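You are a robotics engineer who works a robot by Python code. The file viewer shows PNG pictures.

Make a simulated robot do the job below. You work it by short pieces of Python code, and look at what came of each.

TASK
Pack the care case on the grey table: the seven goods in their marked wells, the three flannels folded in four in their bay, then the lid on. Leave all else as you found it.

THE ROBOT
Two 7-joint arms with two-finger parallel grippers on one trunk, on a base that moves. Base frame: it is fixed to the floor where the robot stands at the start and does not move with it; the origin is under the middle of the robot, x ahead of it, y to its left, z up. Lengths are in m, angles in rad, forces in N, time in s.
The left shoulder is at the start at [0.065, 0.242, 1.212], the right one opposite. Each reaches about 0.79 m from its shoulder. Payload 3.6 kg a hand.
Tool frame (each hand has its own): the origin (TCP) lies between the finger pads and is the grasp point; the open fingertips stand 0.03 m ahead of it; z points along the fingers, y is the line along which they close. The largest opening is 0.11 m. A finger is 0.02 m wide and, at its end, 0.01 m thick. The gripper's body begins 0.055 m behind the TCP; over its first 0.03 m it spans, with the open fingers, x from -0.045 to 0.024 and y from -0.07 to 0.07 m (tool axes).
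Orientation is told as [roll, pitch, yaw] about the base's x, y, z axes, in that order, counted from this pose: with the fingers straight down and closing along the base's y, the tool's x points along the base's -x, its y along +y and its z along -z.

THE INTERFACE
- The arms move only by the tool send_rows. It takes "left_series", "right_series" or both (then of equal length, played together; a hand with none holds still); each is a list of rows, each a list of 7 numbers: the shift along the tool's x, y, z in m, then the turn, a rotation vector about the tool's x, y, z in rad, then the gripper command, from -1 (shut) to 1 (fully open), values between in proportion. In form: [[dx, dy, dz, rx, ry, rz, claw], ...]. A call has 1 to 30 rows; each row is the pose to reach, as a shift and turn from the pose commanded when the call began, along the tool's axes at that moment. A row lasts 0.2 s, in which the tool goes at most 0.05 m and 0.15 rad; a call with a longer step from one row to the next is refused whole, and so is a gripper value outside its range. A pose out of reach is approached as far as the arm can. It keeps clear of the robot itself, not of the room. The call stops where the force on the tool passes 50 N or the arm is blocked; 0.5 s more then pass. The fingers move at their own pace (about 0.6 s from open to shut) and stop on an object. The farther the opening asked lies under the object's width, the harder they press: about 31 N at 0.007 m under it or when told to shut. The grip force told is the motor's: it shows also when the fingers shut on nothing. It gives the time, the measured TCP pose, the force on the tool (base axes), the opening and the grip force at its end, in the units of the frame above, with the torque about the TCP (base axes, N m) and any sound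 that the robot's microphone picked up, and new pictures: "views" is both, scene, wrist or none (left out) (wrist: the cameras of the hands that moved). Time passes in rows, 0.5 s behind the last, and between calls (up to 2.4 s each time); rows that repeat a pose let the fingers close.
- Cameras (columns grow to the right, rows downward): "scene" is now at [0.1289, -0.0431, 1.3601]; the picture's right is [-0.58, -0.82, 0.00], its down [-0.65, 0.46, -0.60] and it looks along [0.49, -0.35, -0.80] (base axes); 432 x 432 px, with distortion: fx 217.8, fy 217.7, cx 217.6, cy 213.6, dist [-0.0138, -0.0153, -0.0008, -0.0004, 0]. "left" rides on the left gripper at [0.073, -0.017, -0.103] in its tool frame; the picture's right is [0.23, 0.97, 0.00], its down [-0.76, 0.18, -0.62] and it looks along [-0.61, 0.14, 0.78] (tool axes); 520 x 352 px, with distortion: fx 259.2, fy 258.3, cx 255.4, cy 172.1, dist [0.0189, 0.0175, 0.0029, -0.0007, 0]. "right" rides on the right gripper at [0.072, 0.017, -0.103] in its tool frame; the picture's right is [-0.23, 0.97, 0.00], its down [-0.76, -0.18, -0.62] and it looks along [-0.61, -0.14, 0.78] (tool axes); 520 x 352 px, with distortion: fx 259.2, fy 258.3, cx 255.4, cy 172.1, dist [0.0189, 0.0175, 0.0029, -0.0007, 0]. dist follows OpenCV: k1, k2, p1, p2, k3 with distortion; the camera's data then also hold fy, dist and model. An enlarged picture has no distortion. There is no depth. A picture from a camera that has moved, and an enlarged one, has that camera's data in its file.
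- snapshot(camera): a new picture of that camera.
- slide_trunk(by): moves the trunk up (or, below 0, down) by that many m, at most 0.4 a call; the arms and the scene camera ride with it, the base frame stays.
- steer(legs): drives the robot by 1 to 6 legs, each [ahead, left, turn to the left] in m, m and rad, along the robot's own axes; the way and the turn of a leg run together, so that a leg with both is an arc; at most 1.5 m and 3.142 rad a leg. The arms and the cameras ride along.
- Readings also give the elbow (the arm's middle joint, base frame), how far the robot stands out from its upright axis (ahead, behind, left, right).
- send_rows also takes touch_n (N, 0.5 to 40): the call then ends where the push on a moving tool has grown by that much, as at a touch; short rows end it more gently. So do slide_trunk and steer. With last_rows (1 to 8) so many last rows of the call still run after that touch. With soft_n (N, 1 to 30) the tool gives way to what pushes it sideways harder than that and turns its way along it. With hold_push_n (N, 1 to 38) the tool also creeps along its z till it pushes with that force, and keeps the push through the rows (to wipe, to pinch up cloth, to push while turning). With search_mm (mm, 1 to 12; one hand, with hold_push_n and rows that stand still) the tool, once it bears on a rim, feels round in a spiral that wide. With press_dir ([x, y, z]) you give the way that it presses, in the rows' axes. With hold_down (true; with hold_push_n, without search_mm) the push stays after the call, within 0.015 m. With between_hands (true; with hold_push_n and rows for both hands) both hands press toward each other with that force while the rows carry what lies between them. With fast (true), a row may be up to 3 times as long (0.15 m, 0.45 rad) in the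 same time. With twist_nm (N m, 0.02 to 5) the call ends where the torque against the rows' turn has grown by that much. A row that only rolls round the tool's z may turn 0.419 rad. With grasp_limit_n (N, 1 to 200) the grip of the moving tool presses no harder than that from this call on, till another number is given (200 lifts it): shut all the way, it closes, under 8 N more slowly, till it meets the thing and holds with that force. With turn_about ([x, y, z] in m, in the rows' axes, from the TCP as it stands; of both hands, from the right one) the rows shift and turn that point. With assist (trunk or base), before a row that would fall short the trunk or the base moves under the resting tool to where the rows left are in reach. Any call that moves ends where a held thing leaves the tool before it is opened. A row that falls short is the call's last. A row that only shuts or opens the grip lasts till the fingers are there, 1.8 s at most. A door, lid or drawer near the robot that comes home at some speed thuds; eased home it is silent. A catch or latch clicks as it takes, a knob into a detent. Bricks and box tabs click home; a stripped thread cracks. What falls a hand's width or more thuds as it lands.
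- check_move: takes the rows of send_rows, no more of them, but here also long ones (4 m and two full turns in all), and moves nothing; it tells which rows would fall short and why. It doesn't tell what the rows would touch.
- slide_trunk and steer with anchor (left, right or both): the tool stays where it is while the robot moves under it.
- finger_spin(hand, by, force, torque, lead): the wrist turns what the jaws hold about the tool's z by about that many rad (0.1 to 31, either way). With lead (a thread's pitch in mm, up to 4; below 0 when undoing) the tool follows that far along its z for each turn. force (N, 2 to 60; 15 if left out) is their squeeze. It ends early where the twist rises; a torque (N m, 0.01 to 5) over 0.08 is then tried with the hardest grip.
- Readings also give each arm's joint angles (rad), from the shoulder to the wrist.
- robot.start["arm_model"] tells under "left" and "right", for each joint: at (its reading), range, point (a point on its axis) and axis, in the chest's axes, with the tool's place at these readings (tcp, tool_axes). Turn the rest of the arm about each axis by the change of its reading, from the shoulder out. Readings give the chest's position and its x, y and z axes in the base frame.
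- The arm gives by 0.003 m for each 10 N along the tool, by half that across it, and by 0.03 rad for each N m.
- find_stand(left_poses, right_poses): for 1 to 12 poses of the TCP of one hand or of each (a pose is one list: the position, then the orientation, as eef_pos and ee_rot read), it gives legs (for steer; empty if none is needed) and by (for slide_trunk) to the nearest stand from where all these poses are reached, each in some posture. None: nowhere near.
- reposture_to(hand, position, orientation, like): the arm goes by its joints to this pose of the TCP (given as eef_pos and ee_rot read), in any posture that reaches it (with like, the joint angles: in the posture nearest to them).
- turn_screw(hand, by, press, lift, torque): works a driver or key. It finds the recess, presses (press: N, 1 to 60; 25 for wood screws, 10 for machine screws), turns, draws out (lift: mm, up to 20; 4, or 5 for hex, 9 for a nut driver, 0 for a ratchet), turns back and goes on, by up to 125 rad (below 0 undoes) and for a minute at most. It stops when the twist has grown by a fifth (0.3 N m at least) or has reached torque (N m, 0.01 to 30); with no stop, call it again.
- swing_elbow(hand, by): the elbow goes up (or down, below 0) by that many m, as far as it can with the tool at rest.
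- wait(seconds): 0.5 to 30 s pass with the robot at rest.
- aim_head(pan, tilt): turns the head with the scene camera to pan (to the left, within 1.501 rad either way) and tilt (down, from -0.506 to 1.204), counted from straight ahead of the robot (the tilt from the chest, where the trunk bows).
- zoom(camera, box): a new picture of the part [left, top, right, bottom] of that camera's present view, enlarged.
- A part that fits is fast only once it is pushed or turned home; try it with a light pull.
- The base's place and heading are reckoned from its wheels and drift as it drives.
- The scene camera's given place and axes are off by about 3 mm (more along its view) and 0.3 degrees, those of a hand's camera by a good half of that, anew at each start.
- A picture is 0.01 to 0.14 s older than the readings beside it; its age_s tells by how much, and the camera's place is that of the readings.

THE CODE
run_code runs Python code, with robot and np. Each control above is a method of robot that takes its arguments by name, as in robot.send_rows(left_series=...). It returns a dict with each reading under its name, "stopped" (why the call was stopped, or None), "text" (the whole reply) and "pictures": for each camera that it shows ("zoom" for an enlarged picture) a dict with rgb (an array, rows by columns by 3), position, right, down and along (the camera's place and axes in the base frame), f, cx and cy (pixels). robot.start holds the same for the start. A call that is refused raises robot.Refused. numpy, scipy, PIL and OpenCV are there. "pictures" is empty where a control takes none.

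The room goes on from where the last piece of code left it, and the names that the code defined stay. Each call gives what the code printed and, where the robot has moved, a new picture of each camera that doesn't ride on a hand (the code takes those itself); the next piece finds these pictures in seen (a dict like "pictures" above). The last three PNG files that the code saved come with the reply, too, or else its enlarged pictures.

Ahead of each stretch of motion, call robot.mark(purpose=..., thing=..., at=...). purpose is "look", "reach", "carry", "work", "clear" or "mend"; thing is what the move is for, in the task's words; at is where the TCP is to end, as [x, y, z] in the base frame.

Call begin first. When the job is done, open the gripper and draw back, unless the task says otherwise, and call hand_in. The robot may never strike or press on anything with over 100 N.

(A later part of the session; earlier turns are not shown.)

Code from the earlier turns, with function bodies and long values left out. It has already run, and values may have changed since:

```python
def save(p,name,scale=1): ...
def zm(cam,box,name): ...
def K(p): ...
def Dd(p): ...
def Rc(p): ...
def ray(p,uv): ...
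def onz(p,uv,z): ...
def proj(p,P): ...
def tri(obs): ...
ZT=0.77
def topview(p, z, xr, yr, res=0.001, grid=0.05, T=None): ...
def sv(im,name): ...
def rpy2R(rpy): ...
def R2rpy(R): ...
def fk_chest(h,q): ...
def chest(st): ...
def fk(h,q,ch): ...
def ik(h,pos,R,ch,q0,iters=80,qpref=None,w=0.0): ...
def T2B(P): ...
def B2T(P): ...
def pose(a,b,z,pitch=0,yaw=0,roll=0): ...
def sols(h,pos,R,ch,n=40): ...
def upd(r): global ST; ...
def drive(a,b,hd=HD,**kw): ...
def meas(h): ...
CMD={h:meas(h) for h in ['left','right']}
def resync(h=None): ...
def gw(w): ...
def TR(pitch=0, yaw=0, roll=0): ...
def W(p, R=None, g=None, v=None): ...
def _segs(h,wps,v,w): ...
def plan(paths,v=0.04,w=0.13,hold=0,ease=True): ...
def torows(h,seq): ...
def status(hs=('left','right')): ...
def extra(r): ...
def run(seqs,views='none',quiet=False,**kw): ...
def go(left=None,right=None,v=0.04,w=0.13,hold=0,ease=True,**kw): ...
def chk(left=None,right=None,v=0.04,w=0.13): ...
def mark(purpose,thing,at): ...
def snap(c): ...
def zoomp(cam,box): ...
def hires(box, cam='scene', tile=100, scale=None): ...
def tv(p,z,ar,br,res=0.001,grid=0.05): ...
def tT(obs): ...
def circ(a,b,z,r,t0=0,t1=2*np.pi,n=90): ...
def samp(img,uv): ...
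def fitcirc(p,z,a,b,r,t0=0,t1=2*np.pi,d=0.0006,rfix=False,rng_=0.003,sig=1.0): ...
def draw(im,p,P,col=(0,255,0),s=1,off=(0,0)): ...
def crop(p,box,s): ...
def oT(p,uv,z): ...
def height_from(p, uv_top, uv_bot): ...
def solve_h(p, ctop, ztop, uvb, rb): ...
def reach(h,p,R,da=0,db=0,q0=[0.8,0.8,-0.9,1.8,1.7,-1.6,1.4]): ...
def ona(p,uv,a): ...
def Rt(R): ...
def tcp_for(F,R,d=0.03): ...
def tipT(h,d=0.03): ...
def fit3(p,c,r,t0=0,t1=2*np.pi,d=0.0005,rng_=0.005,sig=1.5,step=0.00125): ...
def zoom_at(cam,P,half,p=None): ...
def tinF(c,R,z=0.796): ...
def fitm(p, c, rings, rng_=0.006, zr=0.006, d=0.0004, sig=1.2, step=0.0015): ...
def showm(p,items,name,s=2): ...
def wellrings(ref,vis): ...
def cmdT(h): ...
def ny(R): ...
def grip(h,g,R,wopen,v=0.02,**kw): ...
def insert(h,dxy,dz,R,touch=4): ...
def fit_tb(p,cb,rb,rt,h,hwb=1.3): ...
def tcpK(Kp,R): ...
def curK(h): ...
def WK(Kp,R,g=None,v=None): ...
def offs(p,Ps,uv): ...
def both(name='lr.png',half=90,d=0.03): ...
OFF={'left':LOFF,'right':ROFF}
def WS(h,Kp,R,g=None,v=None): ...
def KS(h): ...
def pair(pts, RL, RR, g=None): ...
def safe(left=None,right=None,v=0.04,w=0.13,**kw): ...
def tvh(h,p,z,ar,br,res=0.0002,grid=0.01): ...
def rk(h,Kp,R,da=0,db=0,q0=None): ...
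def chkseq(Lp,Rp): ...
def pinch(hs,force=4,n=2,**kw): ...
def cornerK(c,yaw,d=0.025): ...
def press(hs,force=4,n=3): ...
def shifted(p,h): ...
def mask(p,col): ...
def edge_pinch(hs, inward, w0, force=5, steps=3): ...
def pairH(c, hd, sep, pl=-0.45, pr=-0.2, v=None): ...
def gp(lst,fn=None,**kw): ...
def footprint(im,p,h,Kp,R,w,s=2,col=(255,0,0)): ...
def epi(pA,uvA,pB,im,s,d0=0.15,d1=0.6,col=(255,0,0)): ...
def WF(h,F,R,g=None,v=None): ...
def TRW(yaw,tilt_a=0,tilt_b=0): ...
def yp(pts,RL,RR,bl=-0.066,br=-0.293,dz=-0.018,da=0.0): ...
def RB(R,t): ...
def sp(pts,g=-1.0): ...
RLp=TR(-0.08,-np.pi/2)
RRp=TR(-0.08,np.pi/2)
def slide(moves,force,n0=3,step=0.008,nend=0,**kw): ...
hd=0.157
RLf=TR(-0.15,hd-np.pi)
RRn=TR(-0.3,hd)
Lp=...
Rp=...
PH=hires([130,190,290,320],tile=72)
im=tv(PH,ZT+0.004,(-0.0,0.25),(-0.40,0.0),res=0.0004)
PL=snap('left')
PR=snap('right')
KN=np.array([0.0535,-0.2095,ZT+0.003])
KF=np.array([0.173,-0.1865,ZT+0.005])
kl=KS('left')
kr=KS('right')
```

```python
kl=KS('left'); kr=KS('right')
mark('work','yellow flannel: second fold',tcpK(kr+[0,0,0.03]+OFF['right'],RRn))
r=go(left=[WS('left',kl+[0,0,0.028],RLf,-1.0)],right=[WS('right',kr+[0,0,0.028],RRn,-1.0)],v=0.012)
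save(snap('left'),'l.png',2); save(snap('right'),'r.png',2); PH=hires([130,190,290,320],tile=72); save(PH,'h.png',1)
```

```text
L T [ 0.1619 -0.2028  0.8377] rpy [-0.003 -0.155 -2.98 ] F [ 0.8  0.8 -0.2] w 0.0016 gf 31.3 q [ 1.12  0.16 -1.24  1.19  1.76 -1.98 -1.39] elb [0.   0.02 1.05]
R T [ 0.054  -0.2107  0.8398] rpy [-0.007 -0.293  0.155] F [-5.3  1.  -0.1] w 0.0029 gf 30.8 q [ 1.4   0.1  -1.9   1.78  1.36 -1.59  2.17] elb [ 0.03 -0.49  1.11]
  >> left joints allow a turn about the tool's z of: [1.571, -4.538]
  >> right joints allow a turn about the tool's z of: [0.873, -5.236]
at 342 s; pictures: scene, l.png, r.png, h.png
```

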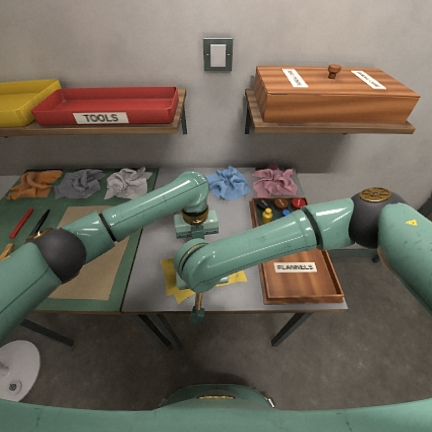

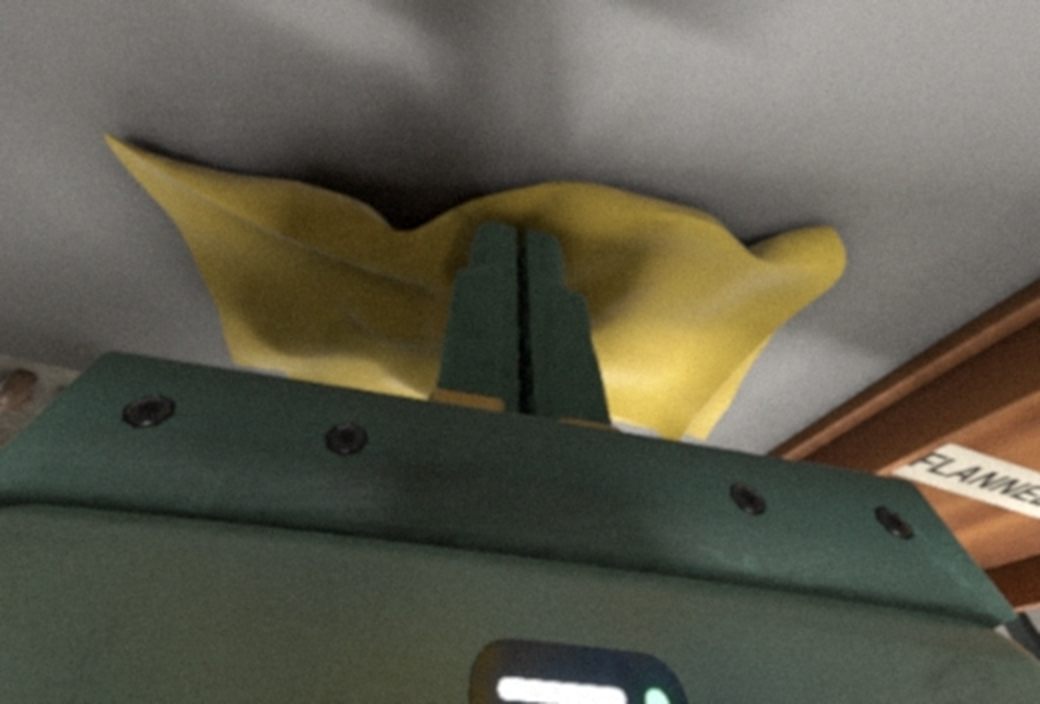

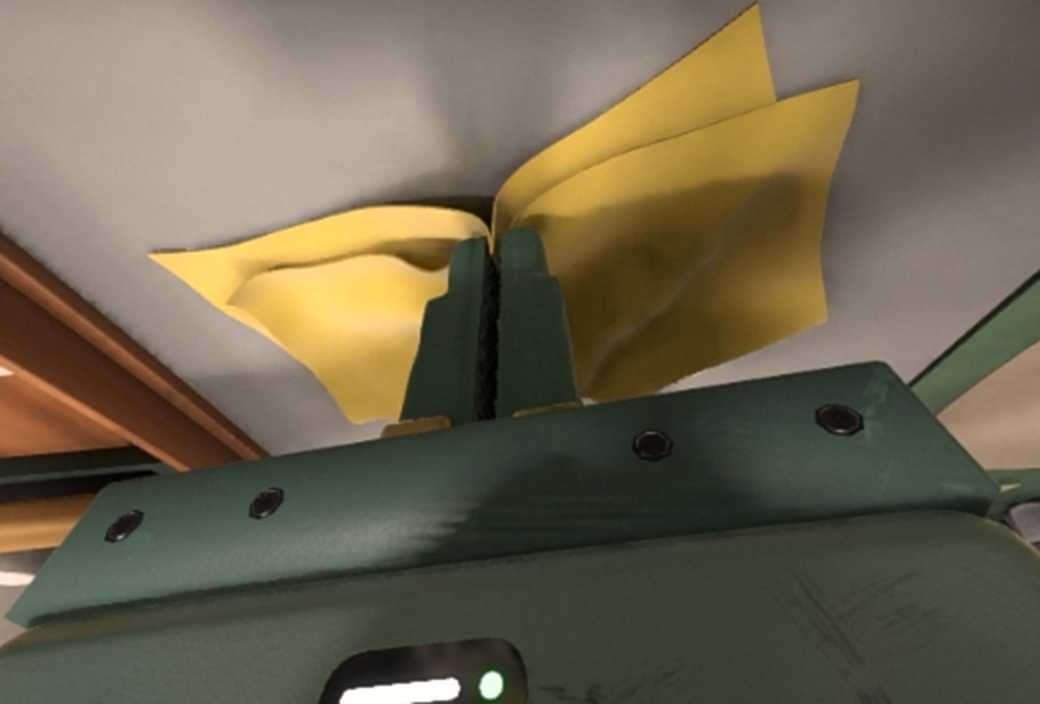

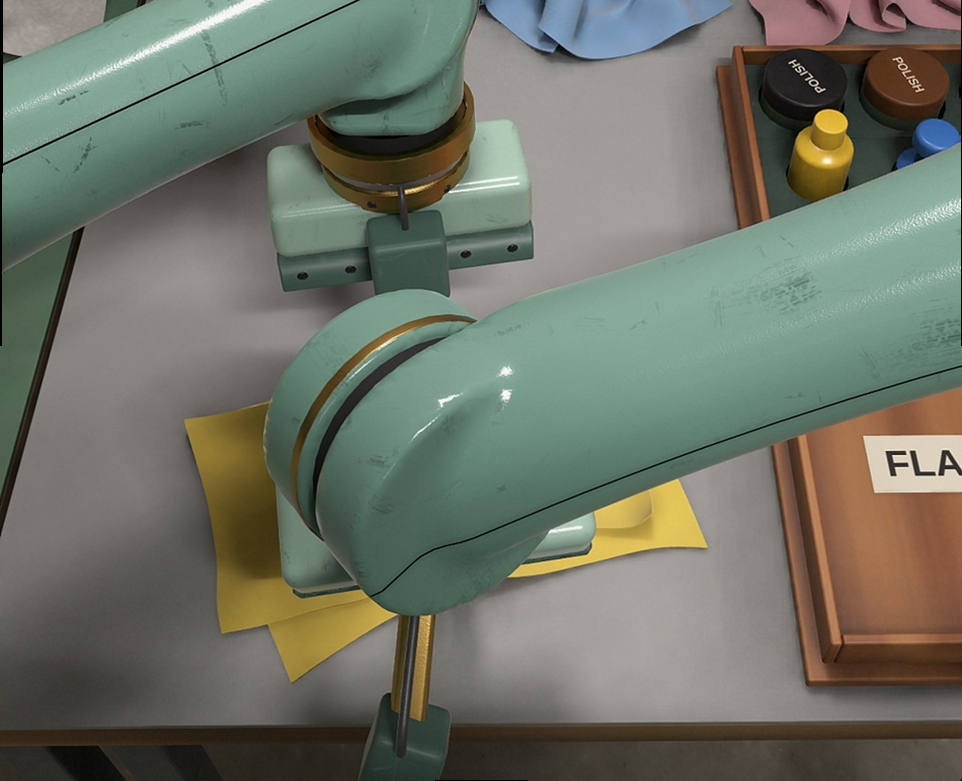

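```python
PL=shifted(snap('left'),'left')
for uv in [(400,229),(107,135),(835,230),(570,182),(290,182),(745,243)]:
    print(uv,[ (oT(PL,np.array(uv)/2,ZT+h)[:2]).round(3) for h in (0.005,0.015,0.025,0.035)])
print(oT(PH,(185,420),ZT+0.008),tT([(PH,(185,420)),(PL,(107/2,135/2))]))
save(zoomp('left',[110,60,380,220]),'z.png',2)
print(KS('left'),KS('right'))
```

```text
(400, 229) [array([ 0.146, -0.155]), array([ 0.153, -0.155]), array([ 0.161, -0.155]), array([ 0.168, -0.155])]
(107, 135) [array([ 0.143, -0.071]), array([ 0.151, -0.077]), array([ 0.159, -0.083]), array([ 0.166, -0.089])]
(835, 230) [array([ 0.201, -0.282]), array([ 0.204, -0.273]), array([ 0.208, -0.264]), array([ 0.212, -0.256])]
(570, 182) [array([ 0.183, -0.198]), array([ 0.188, -0.195]), array([ 0.193, -0.193]), array([ 0.198, -0.19 ])]
(290, 182) [array([ 0.149, -0.12 ]), array([ 0.156, -0.123]), array([ 0.164, -0.125]), array([ 0.171, -0.128])]
(745, 243) [array([ 0.186, -0.26 ]), array([ 0.19 , -0.253]), array([ 0.195, -0.246]), array([ 0.2  , -0.238])]
[ 0.1432 -0.0736  0.778 ] (array([ 0.1442, -0.0726,  0.7765]), [0.0006, 0.0006])
[ 0.173  -0.1859  0.796 ] [ 0.0552 -0.2101  0.7952]
at 342 s; pictures: z.png
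```

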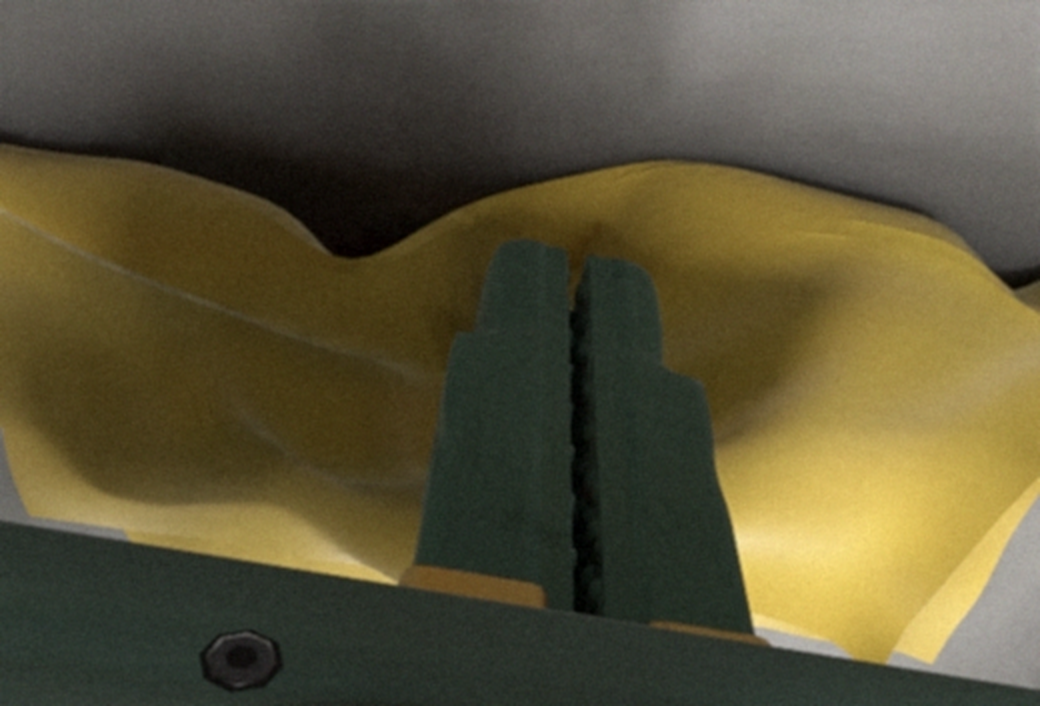

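```python
RLf=TR(-0.05,0.33-np.pi); KF=np.array([0.174,-0.182,ZT+0.004])
kl=KS('left')
mark('mend','yellow flannel: pinch the fold end',tcpK(KF+OFF['left'],RLf))
r=go(left=[WS('left',KF+[0,0,0.028],RLf,gw(0.068),0.003),WS('left',KF,RLf,gw(0.068),0.01)],w=0.1)
save(zoomp('left',[110,60,380,220]),'z0.png',2)
```

```text
L T [ 0.1597 -0.2009  0.8128] rpy [ 0.    -0.049 -2.812] F [1.3 1.1 3.9] w 0.0675 gf 0.0 q [ 1.07  0.2  -1.27  1.26  1.58 -1.86 -1.24] elb [-0.01  0.03  1.03]
  >> left joints allow a turn about the tool's z of: [1.745, -4.189]
at 344 s; pictures: scene, z0.png
```

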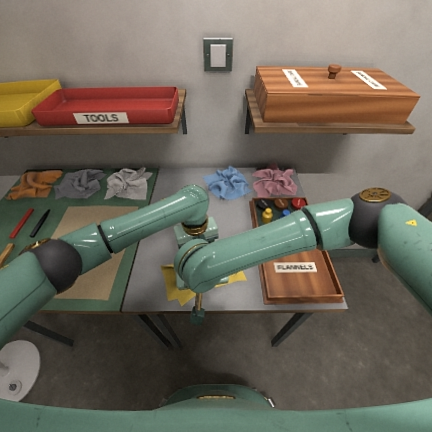

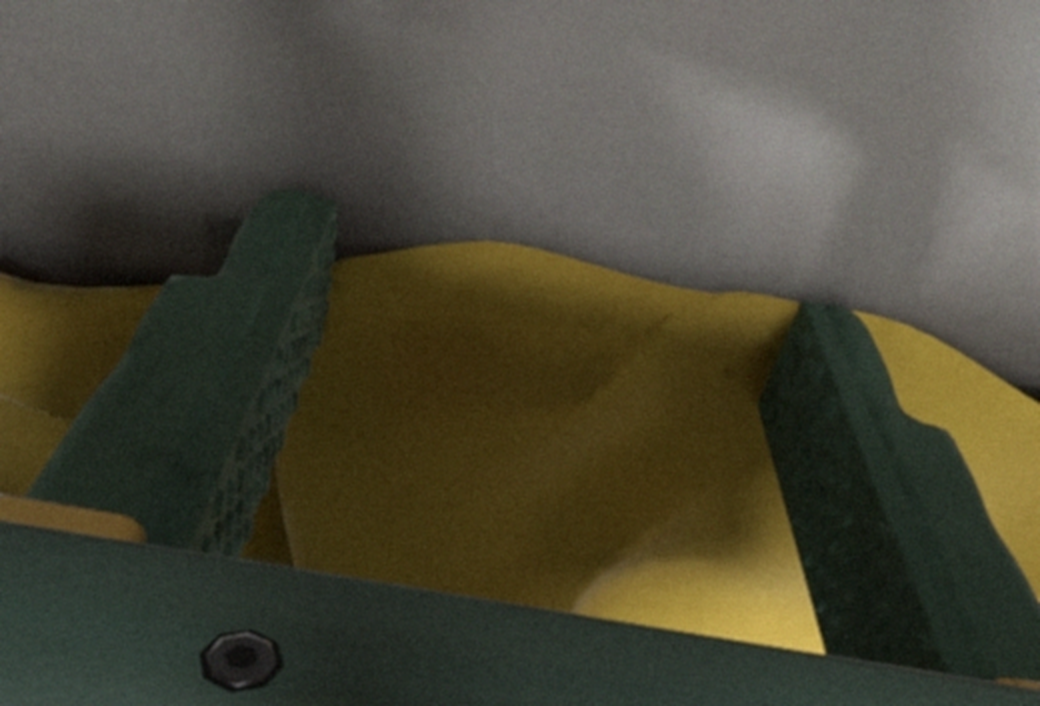

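```python
r=pinch(['left'],8,n=2)
save(zoomp('left',[110,60,380,220]),'z.png',2); save(snap('left'),'l.png',2); save(snap('right'),'r.png',2)
```

```text
L T [ 0.1601 -0.201   0.8127] rpy [ 0.    -0.054 -2.814] F [-1.3  1.4  8.6] w 0.0026 gf 6.7 q [ 1.07  0.19 -1.27  1.25  1.58 -1.86 -1.24] elb [-0.01  0.03  1.03]
  >> left joints allow a turn about the tool's z of: [1.745, -4.189]
left K [ 0.174  -0.1824  0.0017]
at 350 s; pictures: scene, z.png, l.png, r.png
```

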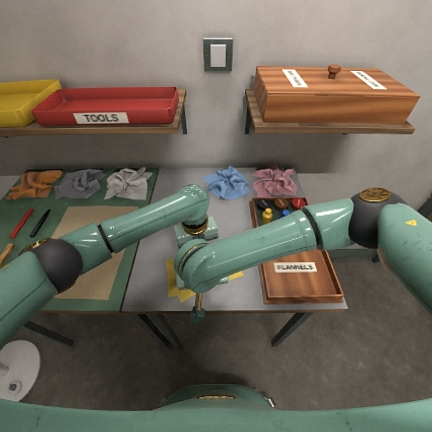

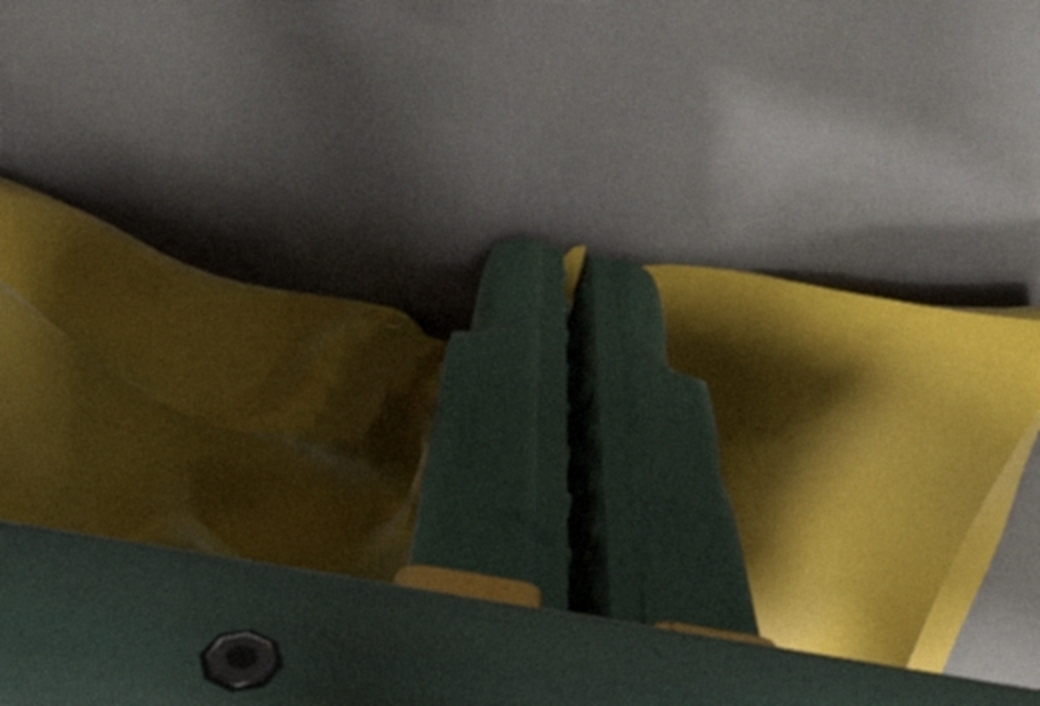

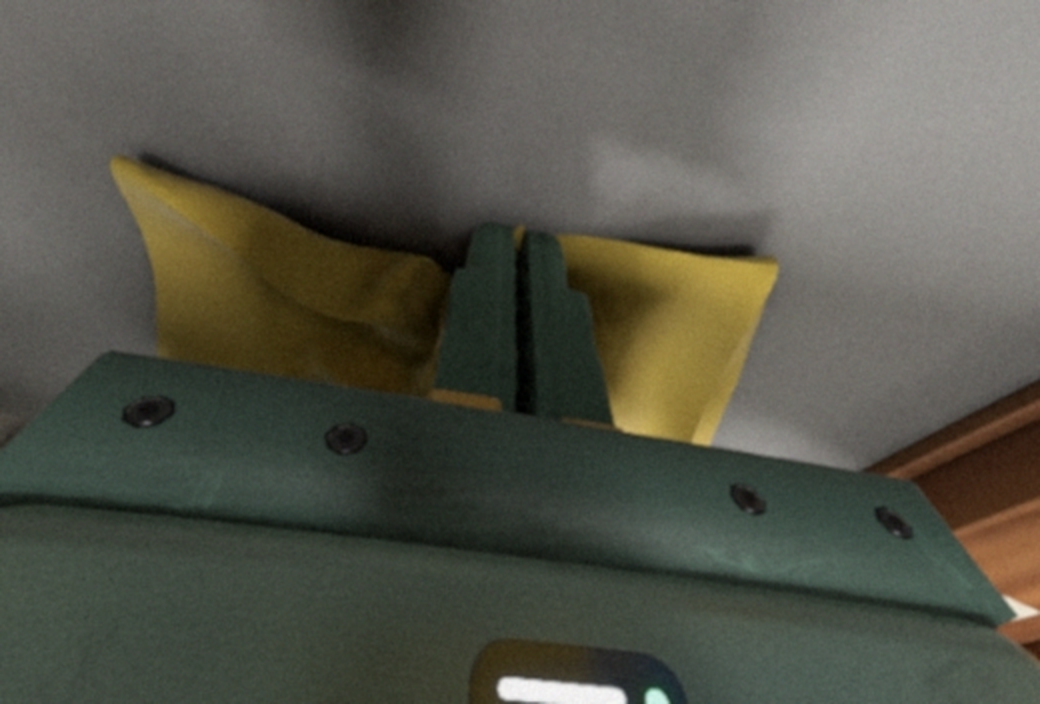

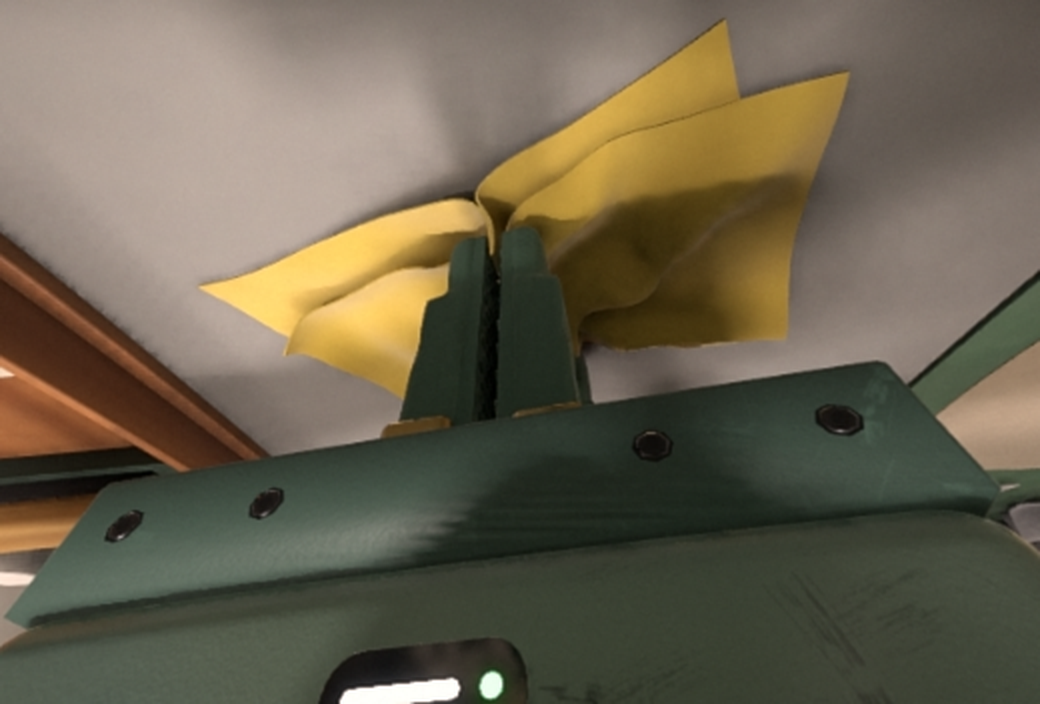

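```python
PL=shifted(snap('left'),'left')
for uv in [(777,262),(112,158),(430,257),(320,238),(560,236)]:
    print(uv,[ (oT(PL,np.array(uv)/2,ZT+h)[:2]).round(3) for h in (0.005,0.015)])
kl=KS('left'); kr=KS('right')
mark('work','yellow flannel: second fold',tcpK(kr+[0,0,0.11]+OFF['right'],RRn))
RLf2=TR(-0.15,0.28-np.pi); RRn2=TR(-0.2,0.28)
r=go(left=[WS('left',kl+[0,0,0.03],RLf,-1.0,0.015),WS('left',[0.174,-0.18,ZT+0.125],RLf2,-1.0)],right=[WS('right',kr+[0,0,0.01],RRn,-1.0),WS('right',[0.058,-0.213,ZT+0.13],RRn2,-1.0)],v=0.025)
save(snap('left'),'l.png',2); save(snap('right'),'r.png',2); PH=hires([130,190,290,320],tile=72); save(PH,'h.png',1)
```

```text
(777, 262) [array([ 0.207, -0.248]), array([ 0.209, -0.239])]
(112, 158) [array([ 0.14 , -0.087]), array([ 0.148, -0.091])]
(430, 257) [array([ 0.156, -0.164]), array([ 0.163, -0.163])]
(320, 238) [array([ 0.146, -0.136]), array([ 0.153, -0.137])]
(560, 236) [array([ 0.181, -0.192]), array([ 0.186, -0.188])]
L T [ 0.1619 -0.1969  0.9341] rpy [-0.004 -0.147 -2.858] F [ 0.4  0.7 -0.5] w 0.0022 gf 6.3 q [ 1.3   0.25 -1.26  1.39  2.04 -2.14 -1.04] elb [0.02 0.05 1.1 ]
R T [ 0.0611 -0.2121  0.9408] rpy [-0.004 -0.197  0.279] F [-4.9  1.4  0.6] w 0.0029 gf 31.6 q [ 1.61  0.15 -1.76  1.87  1.74 -1.67  2.  ] elb [ 0.04 -0.51  1.18]
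  >> left joints allow a turn about the tool's z of: [2.269, -4.712]
  >> right joints allow a turn about the tool's z of: [1.047, -5.061]
at 352 s; pictures: scene, l.png, r.png, h.png
```

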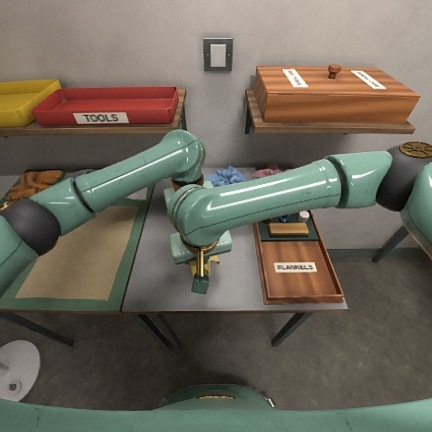

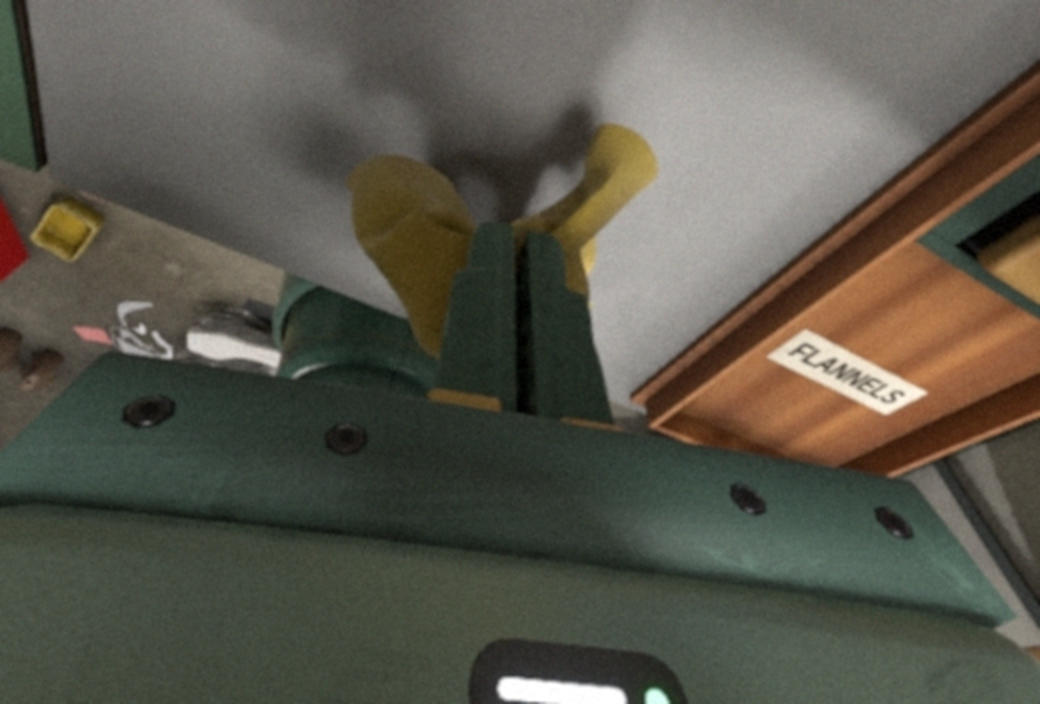

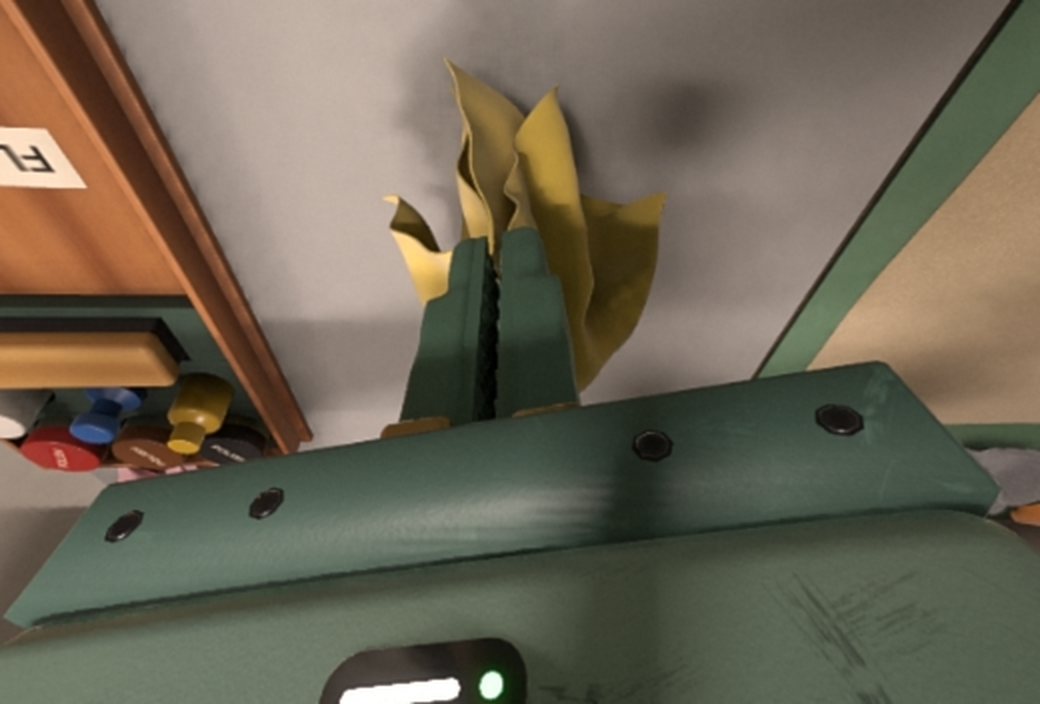

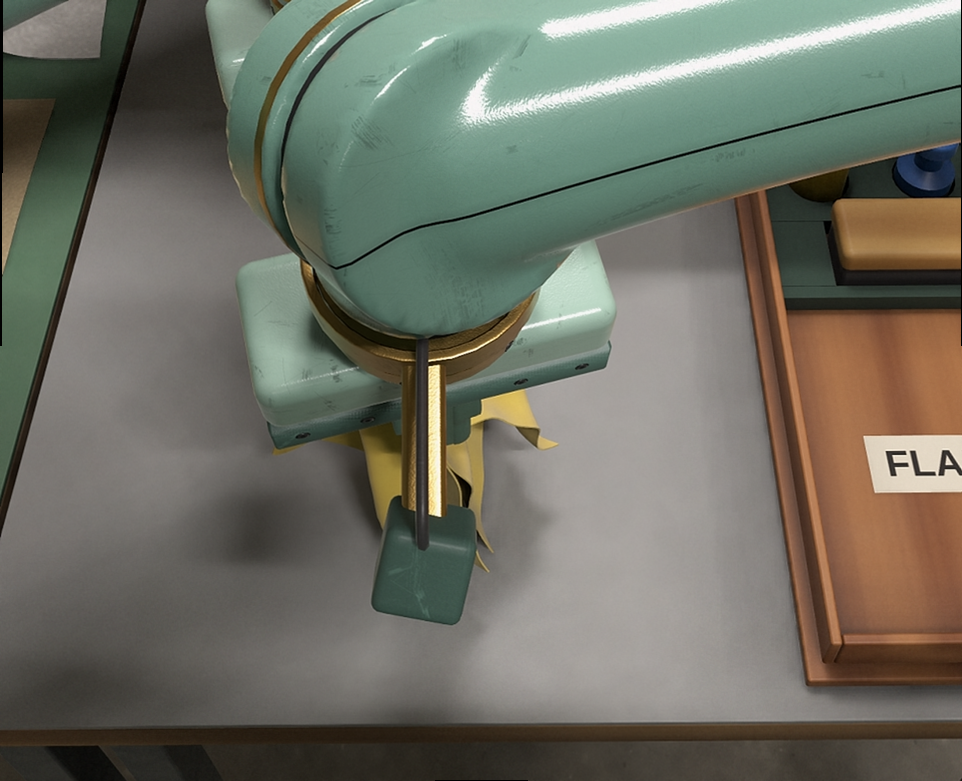

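```python
def pr2(c,hd,sep,hl,hr,pl=-0.2,pr=-0.2,tb=0,g=-1.0,v=None):
    e=np.array([np.cos(hd),np.sin(hd),0]); c=np.array([c[0],c[1],ZT])
    return (WS('left',c+e*sep/2+[0,0,hl],RB(TR(pl,hd-np.pi),tb),g,v), WS('right',c-e*sep/2+[0,0,hr],RB(TR(pr,hd),tb),g,v))
mark('carry','yellow flannel: to the bay',tcpK(np.array([0.08,-0.36,ZT+0.155])+OFF['right'],TR(-0.2,np.pi/2)))
r=gp([pr2((0.11,-0.23),0.7,0.121,0.145,0.15),pr2((0.10,-0.27),1.15,0.121,0.15,0.155,-0.25),pr2((0.09,-0.30),np.pi/2,0.121,0.15,0.155,-0.3)],v=0.03,w=0.12)
PH=hires([190,200,300,300],tile=54); save(PH,'h.png',1); save(snap('left'),'l.png',2); save(snap('right'),'r.png',2)
```

```text
CHECK 12 rows: every row is in reach
L T [ 0.0837 -0.2566  0.9583] rpy [ 0.006 -0.295 -1.568] F [ 0.5  0.1 -0.3] w 0.0022 gf 6.2 q [ 1.32  0.36 -1.37  1.86  1.81 -1.72  0.4 ] elb [0.02 0.08 1.11]
R T [ 0.0891 -0.3576  0.9661] rpy [ 0.005 -0.198  1.563] F [-1.9  3.   2.6] w 0.0029 gf 30.9 q [ 1.5   0.69 -1.52  2.    1.95 -1.64  0.23] elb [-0.01 -0.67  1.16]
  >> left joints allow a turn about the tool's z of: [3.491, -2.618]
  >> right joints allow a turn about the tool's z of: [3.316, -3.665]
at 356 s; pictures: scene, h.png, l.png, r.png
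```

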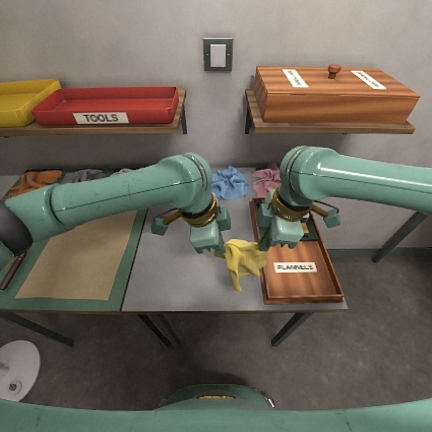

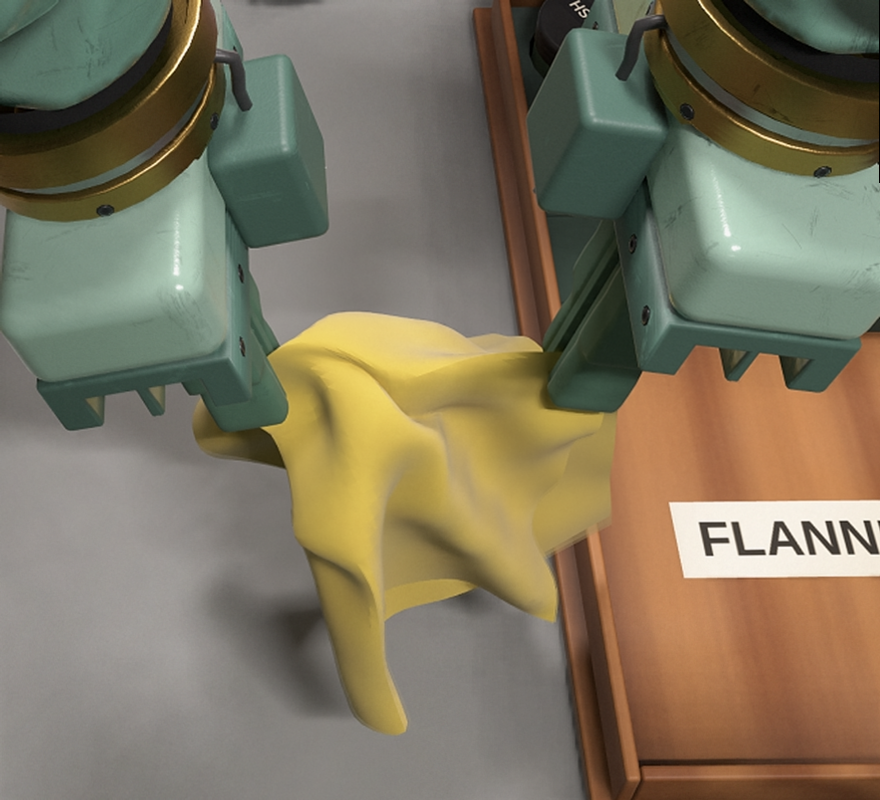

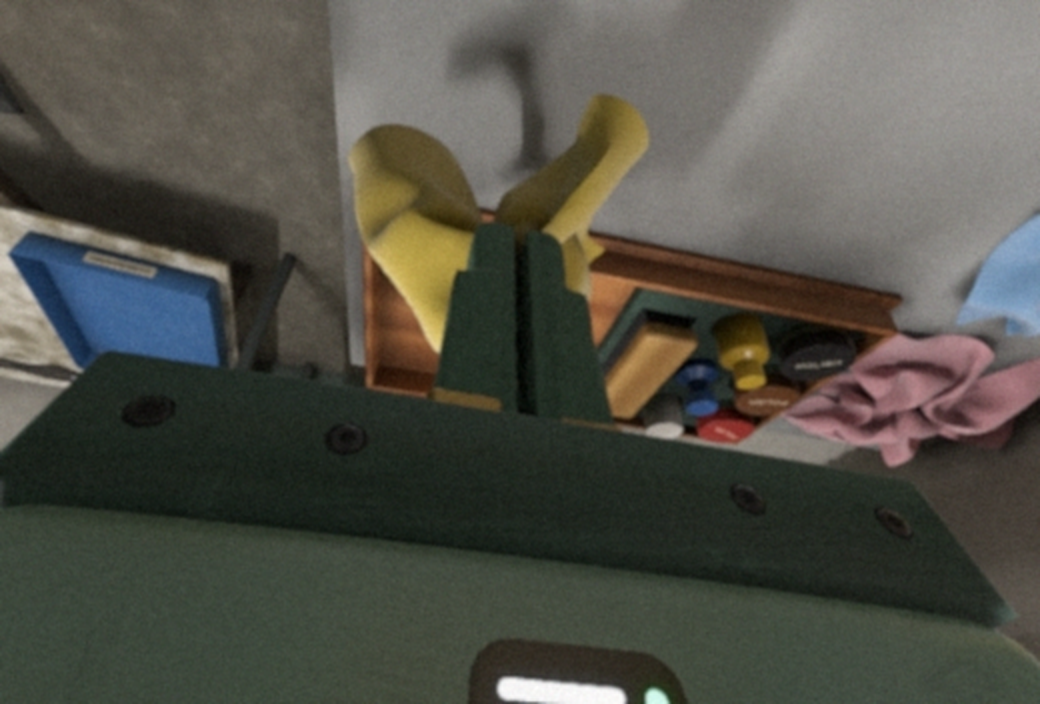

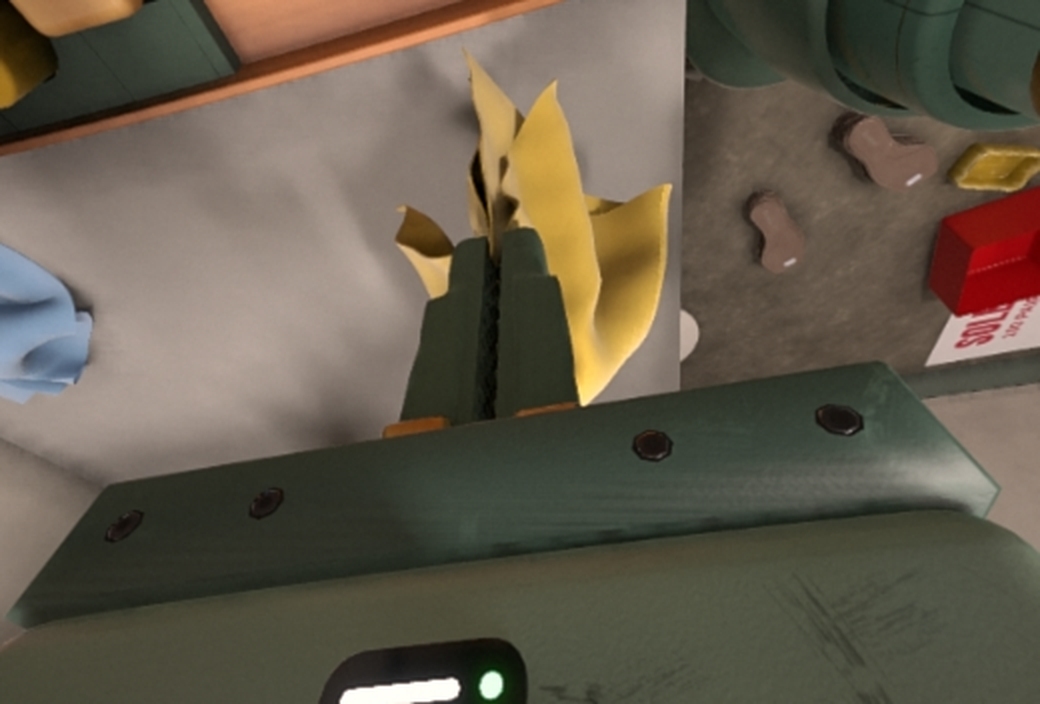

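```python
kl=KS('left'); RLc=CMD['left'][1]
mark('work','yellow flannel: draw the fold taut',tcpK(kl+[0,0.025,0]+OFF['left'],RLc))
r=go(left=[WS('left',kl+[0,0.028,0.0],TR(-0.15,-np.pi/2),-1.0)],v=0.004,ease=False,touch_n=1.5)
print(KS('left'),KS('right'))
PH=hires([190,200,300,300],tile=54); save(PH,'h.png',1); save(snap('left'),'l.png',2); save(snap('right'),'r.png',2)
```

```text
L T [ 0.0838 -0.249   0.9571] rpy [ 0.002 -0.228 -1.571] F [-0.5 -1.1  0.1] w 0.0022 gf 6.1 q [ 1.36  0.35 -1.41  1.85  1.85 -1.77  0.43] elb [0.02 0.08 1.11]
  >> left joints allow a turn about the tool's z of: [3.84, -2.618]
  >> stopped in row 4 (left hand): the force on the tool changed by as much as was asked; the commanded pose now lies on the row's line, as far along as the tool got
[ 0.0899 -0.23    0.9151] [ 0.0912 -0.3601  0.9219]
at 358 s; pictures: scene, h.png, l.png, r.png
```

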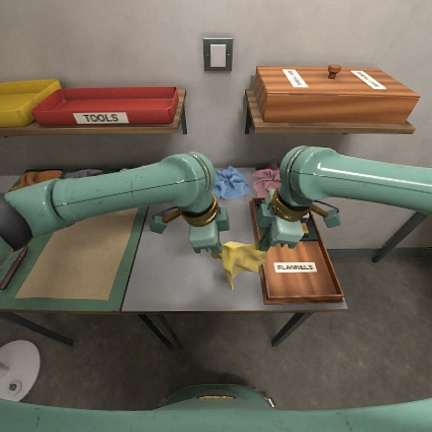

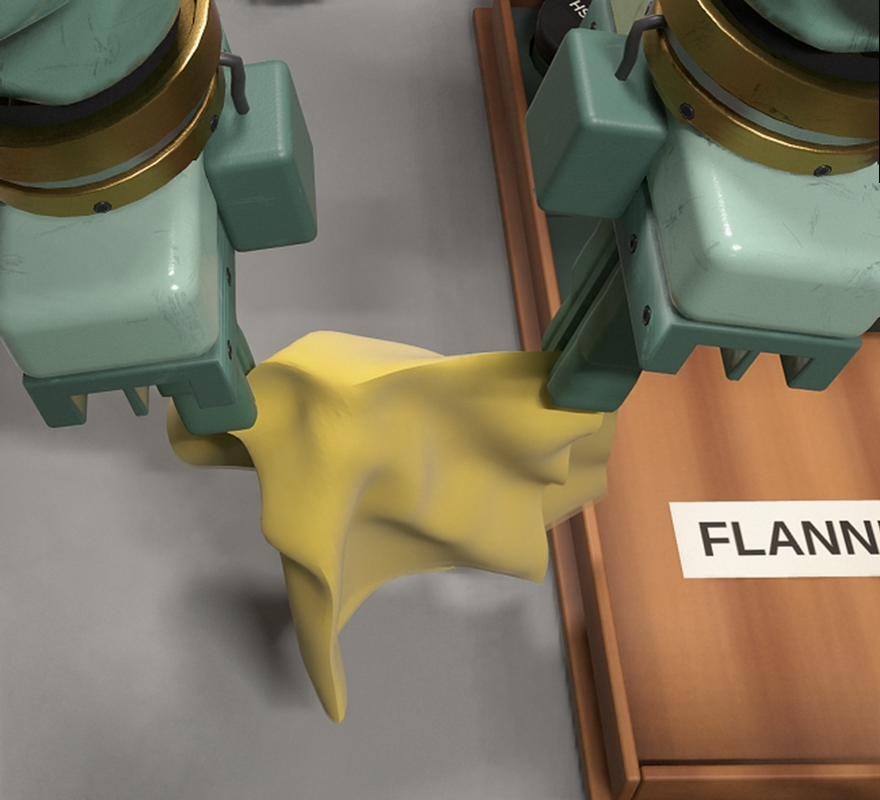

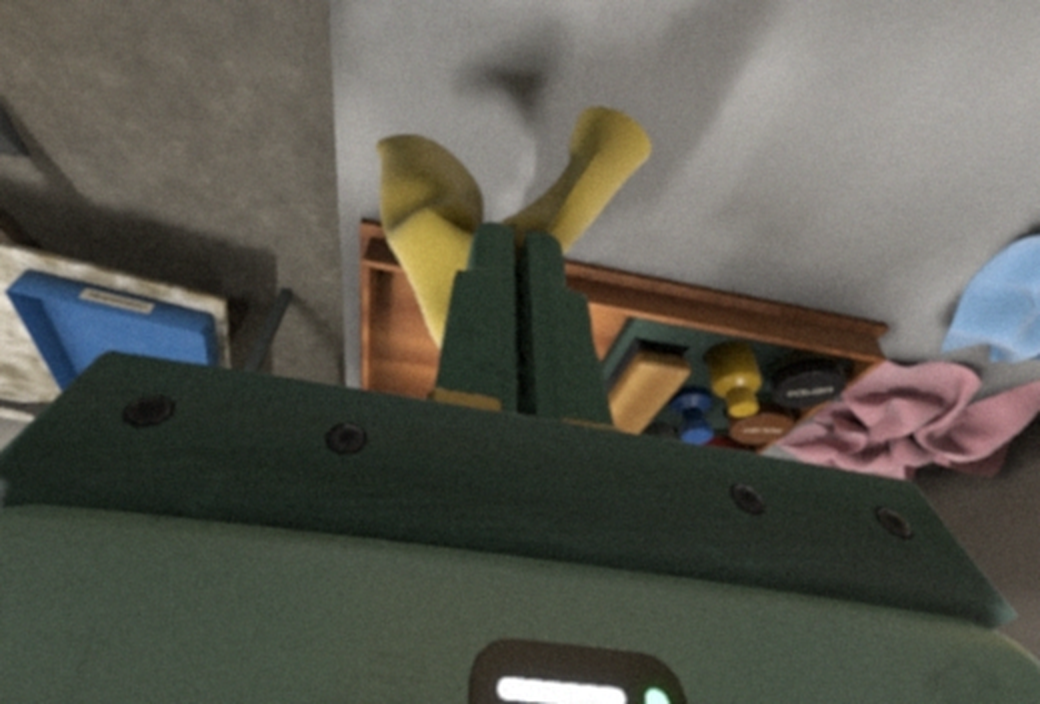

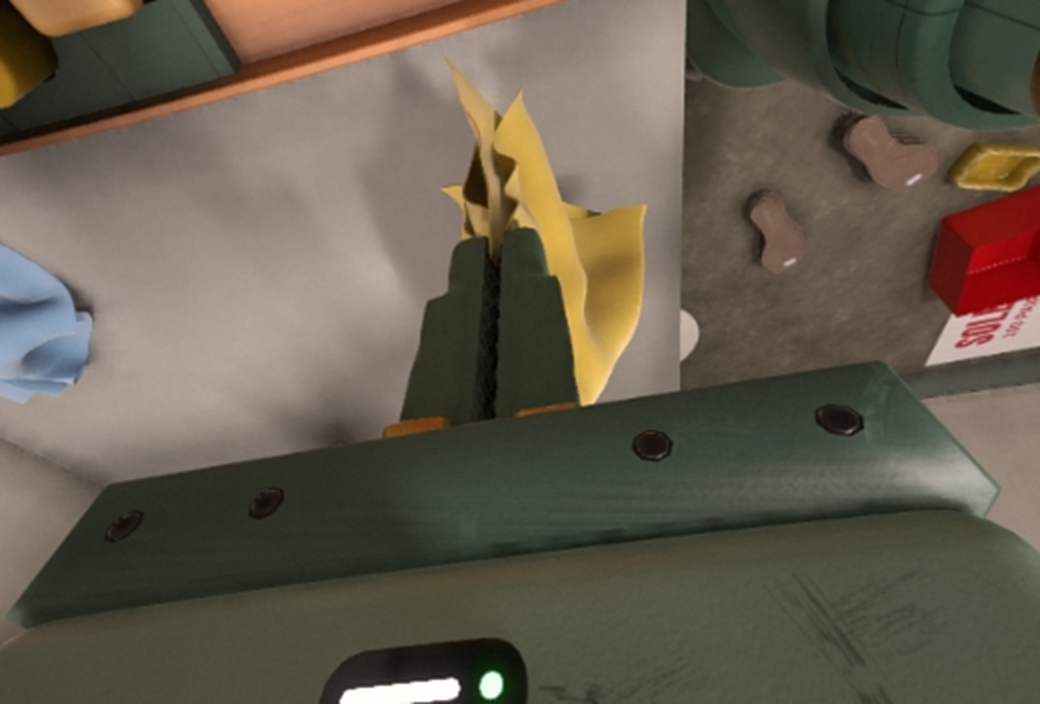

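```python
PL=shifted(snap('left'),'left'); PR=shifted(snap('right'),'right')
print('near end',tT([(PH,(338,720)),(PL,(380/2,143/2)),(PR,(645/2,207/2))]))
print('near corner',tT([(PH,(543,580)),(PR,(520/2,92/2))]))
print('far corner',tT([(PH,(607,497)),(PR,(447/2,58/2))]))
print('far end',tT([(PH,(170,425)),(PL,(645/2,140/2))]), tT([(PH,(195,462)),(PL,(590/2,110/2))]))
save(zoomp('left',[160,40,350,170]),'z.png',2); save(zoomp('right',[170,15,380,160]),'z2.png',2)
```

```text
near end (array([ 0.0334, -0.2797,  0.8184]), [0.0047, 0.004, 0.0029])
near corner (array([ 0.0798, -0.3537,  0.8266]), [0.0007, 0.0007])
far corner (array([ 0.103 , -0.3768,  0.8392]), [0.0001, 0.0001])
far end (array([ 0.1348, -0.2307,  0.8409]), [0.0046, 0.0046]) (array([ 0.1202, -0.236 ,  0.8275]), [0.003, 0.003])
at 358 s; pictures: z.png, z2.png
```

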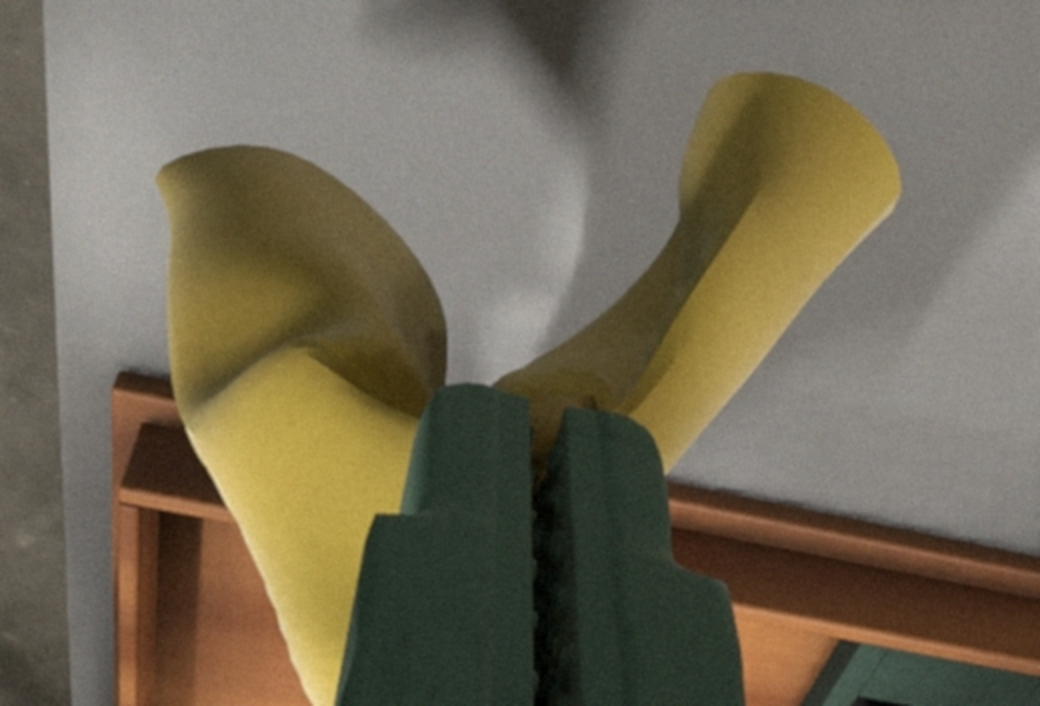

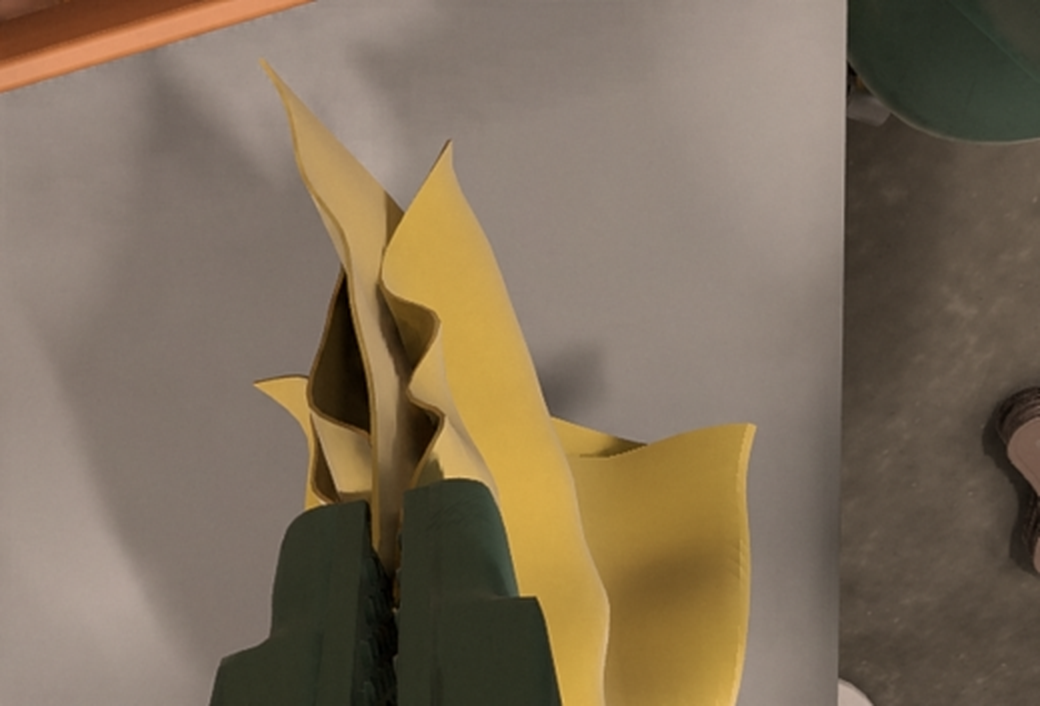

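```python
H2=np.pi/2; bc=-0.475; s=0.128
def bp(a,h,tb=0,g=-1.0,v=None,b=bc,pl=-0.3): return pr2((a,b),H2,s,h,h+0.003,pl,-0.2,tb,g,v)
lst=[bp(0.02,0.16,b=-0.38),bp(-0.045,0.15,b=-0.46),bp(-0.052,0.095),bp(-0.03,0.075),bp(0.04,0.062,0.1),bp(0.11,0.045,0.2),bp(0.172,0.019,0.25,v=0.018)]
mark('carry','yellow flannel: into the bay',tcpK(np.array([0.172,-0.54,ZT+0.02])+OFF['right'],TR(-0.2,np.pi/2)))
r=gp(lst,fn=chk,v=0.028)
```

```text
CHECK 21 rows: left hand would fall short: row 18, 19, 20, 21 (row 18: joint 2 at its end (1 is at the shoulder); short by 0.006 m and 0.0 rad; the last pose is in reach with the trunk moved by -0.1 m; with assist the robot looks for a place from which the rows are in reach)
at 358 s; pictures: scene
```

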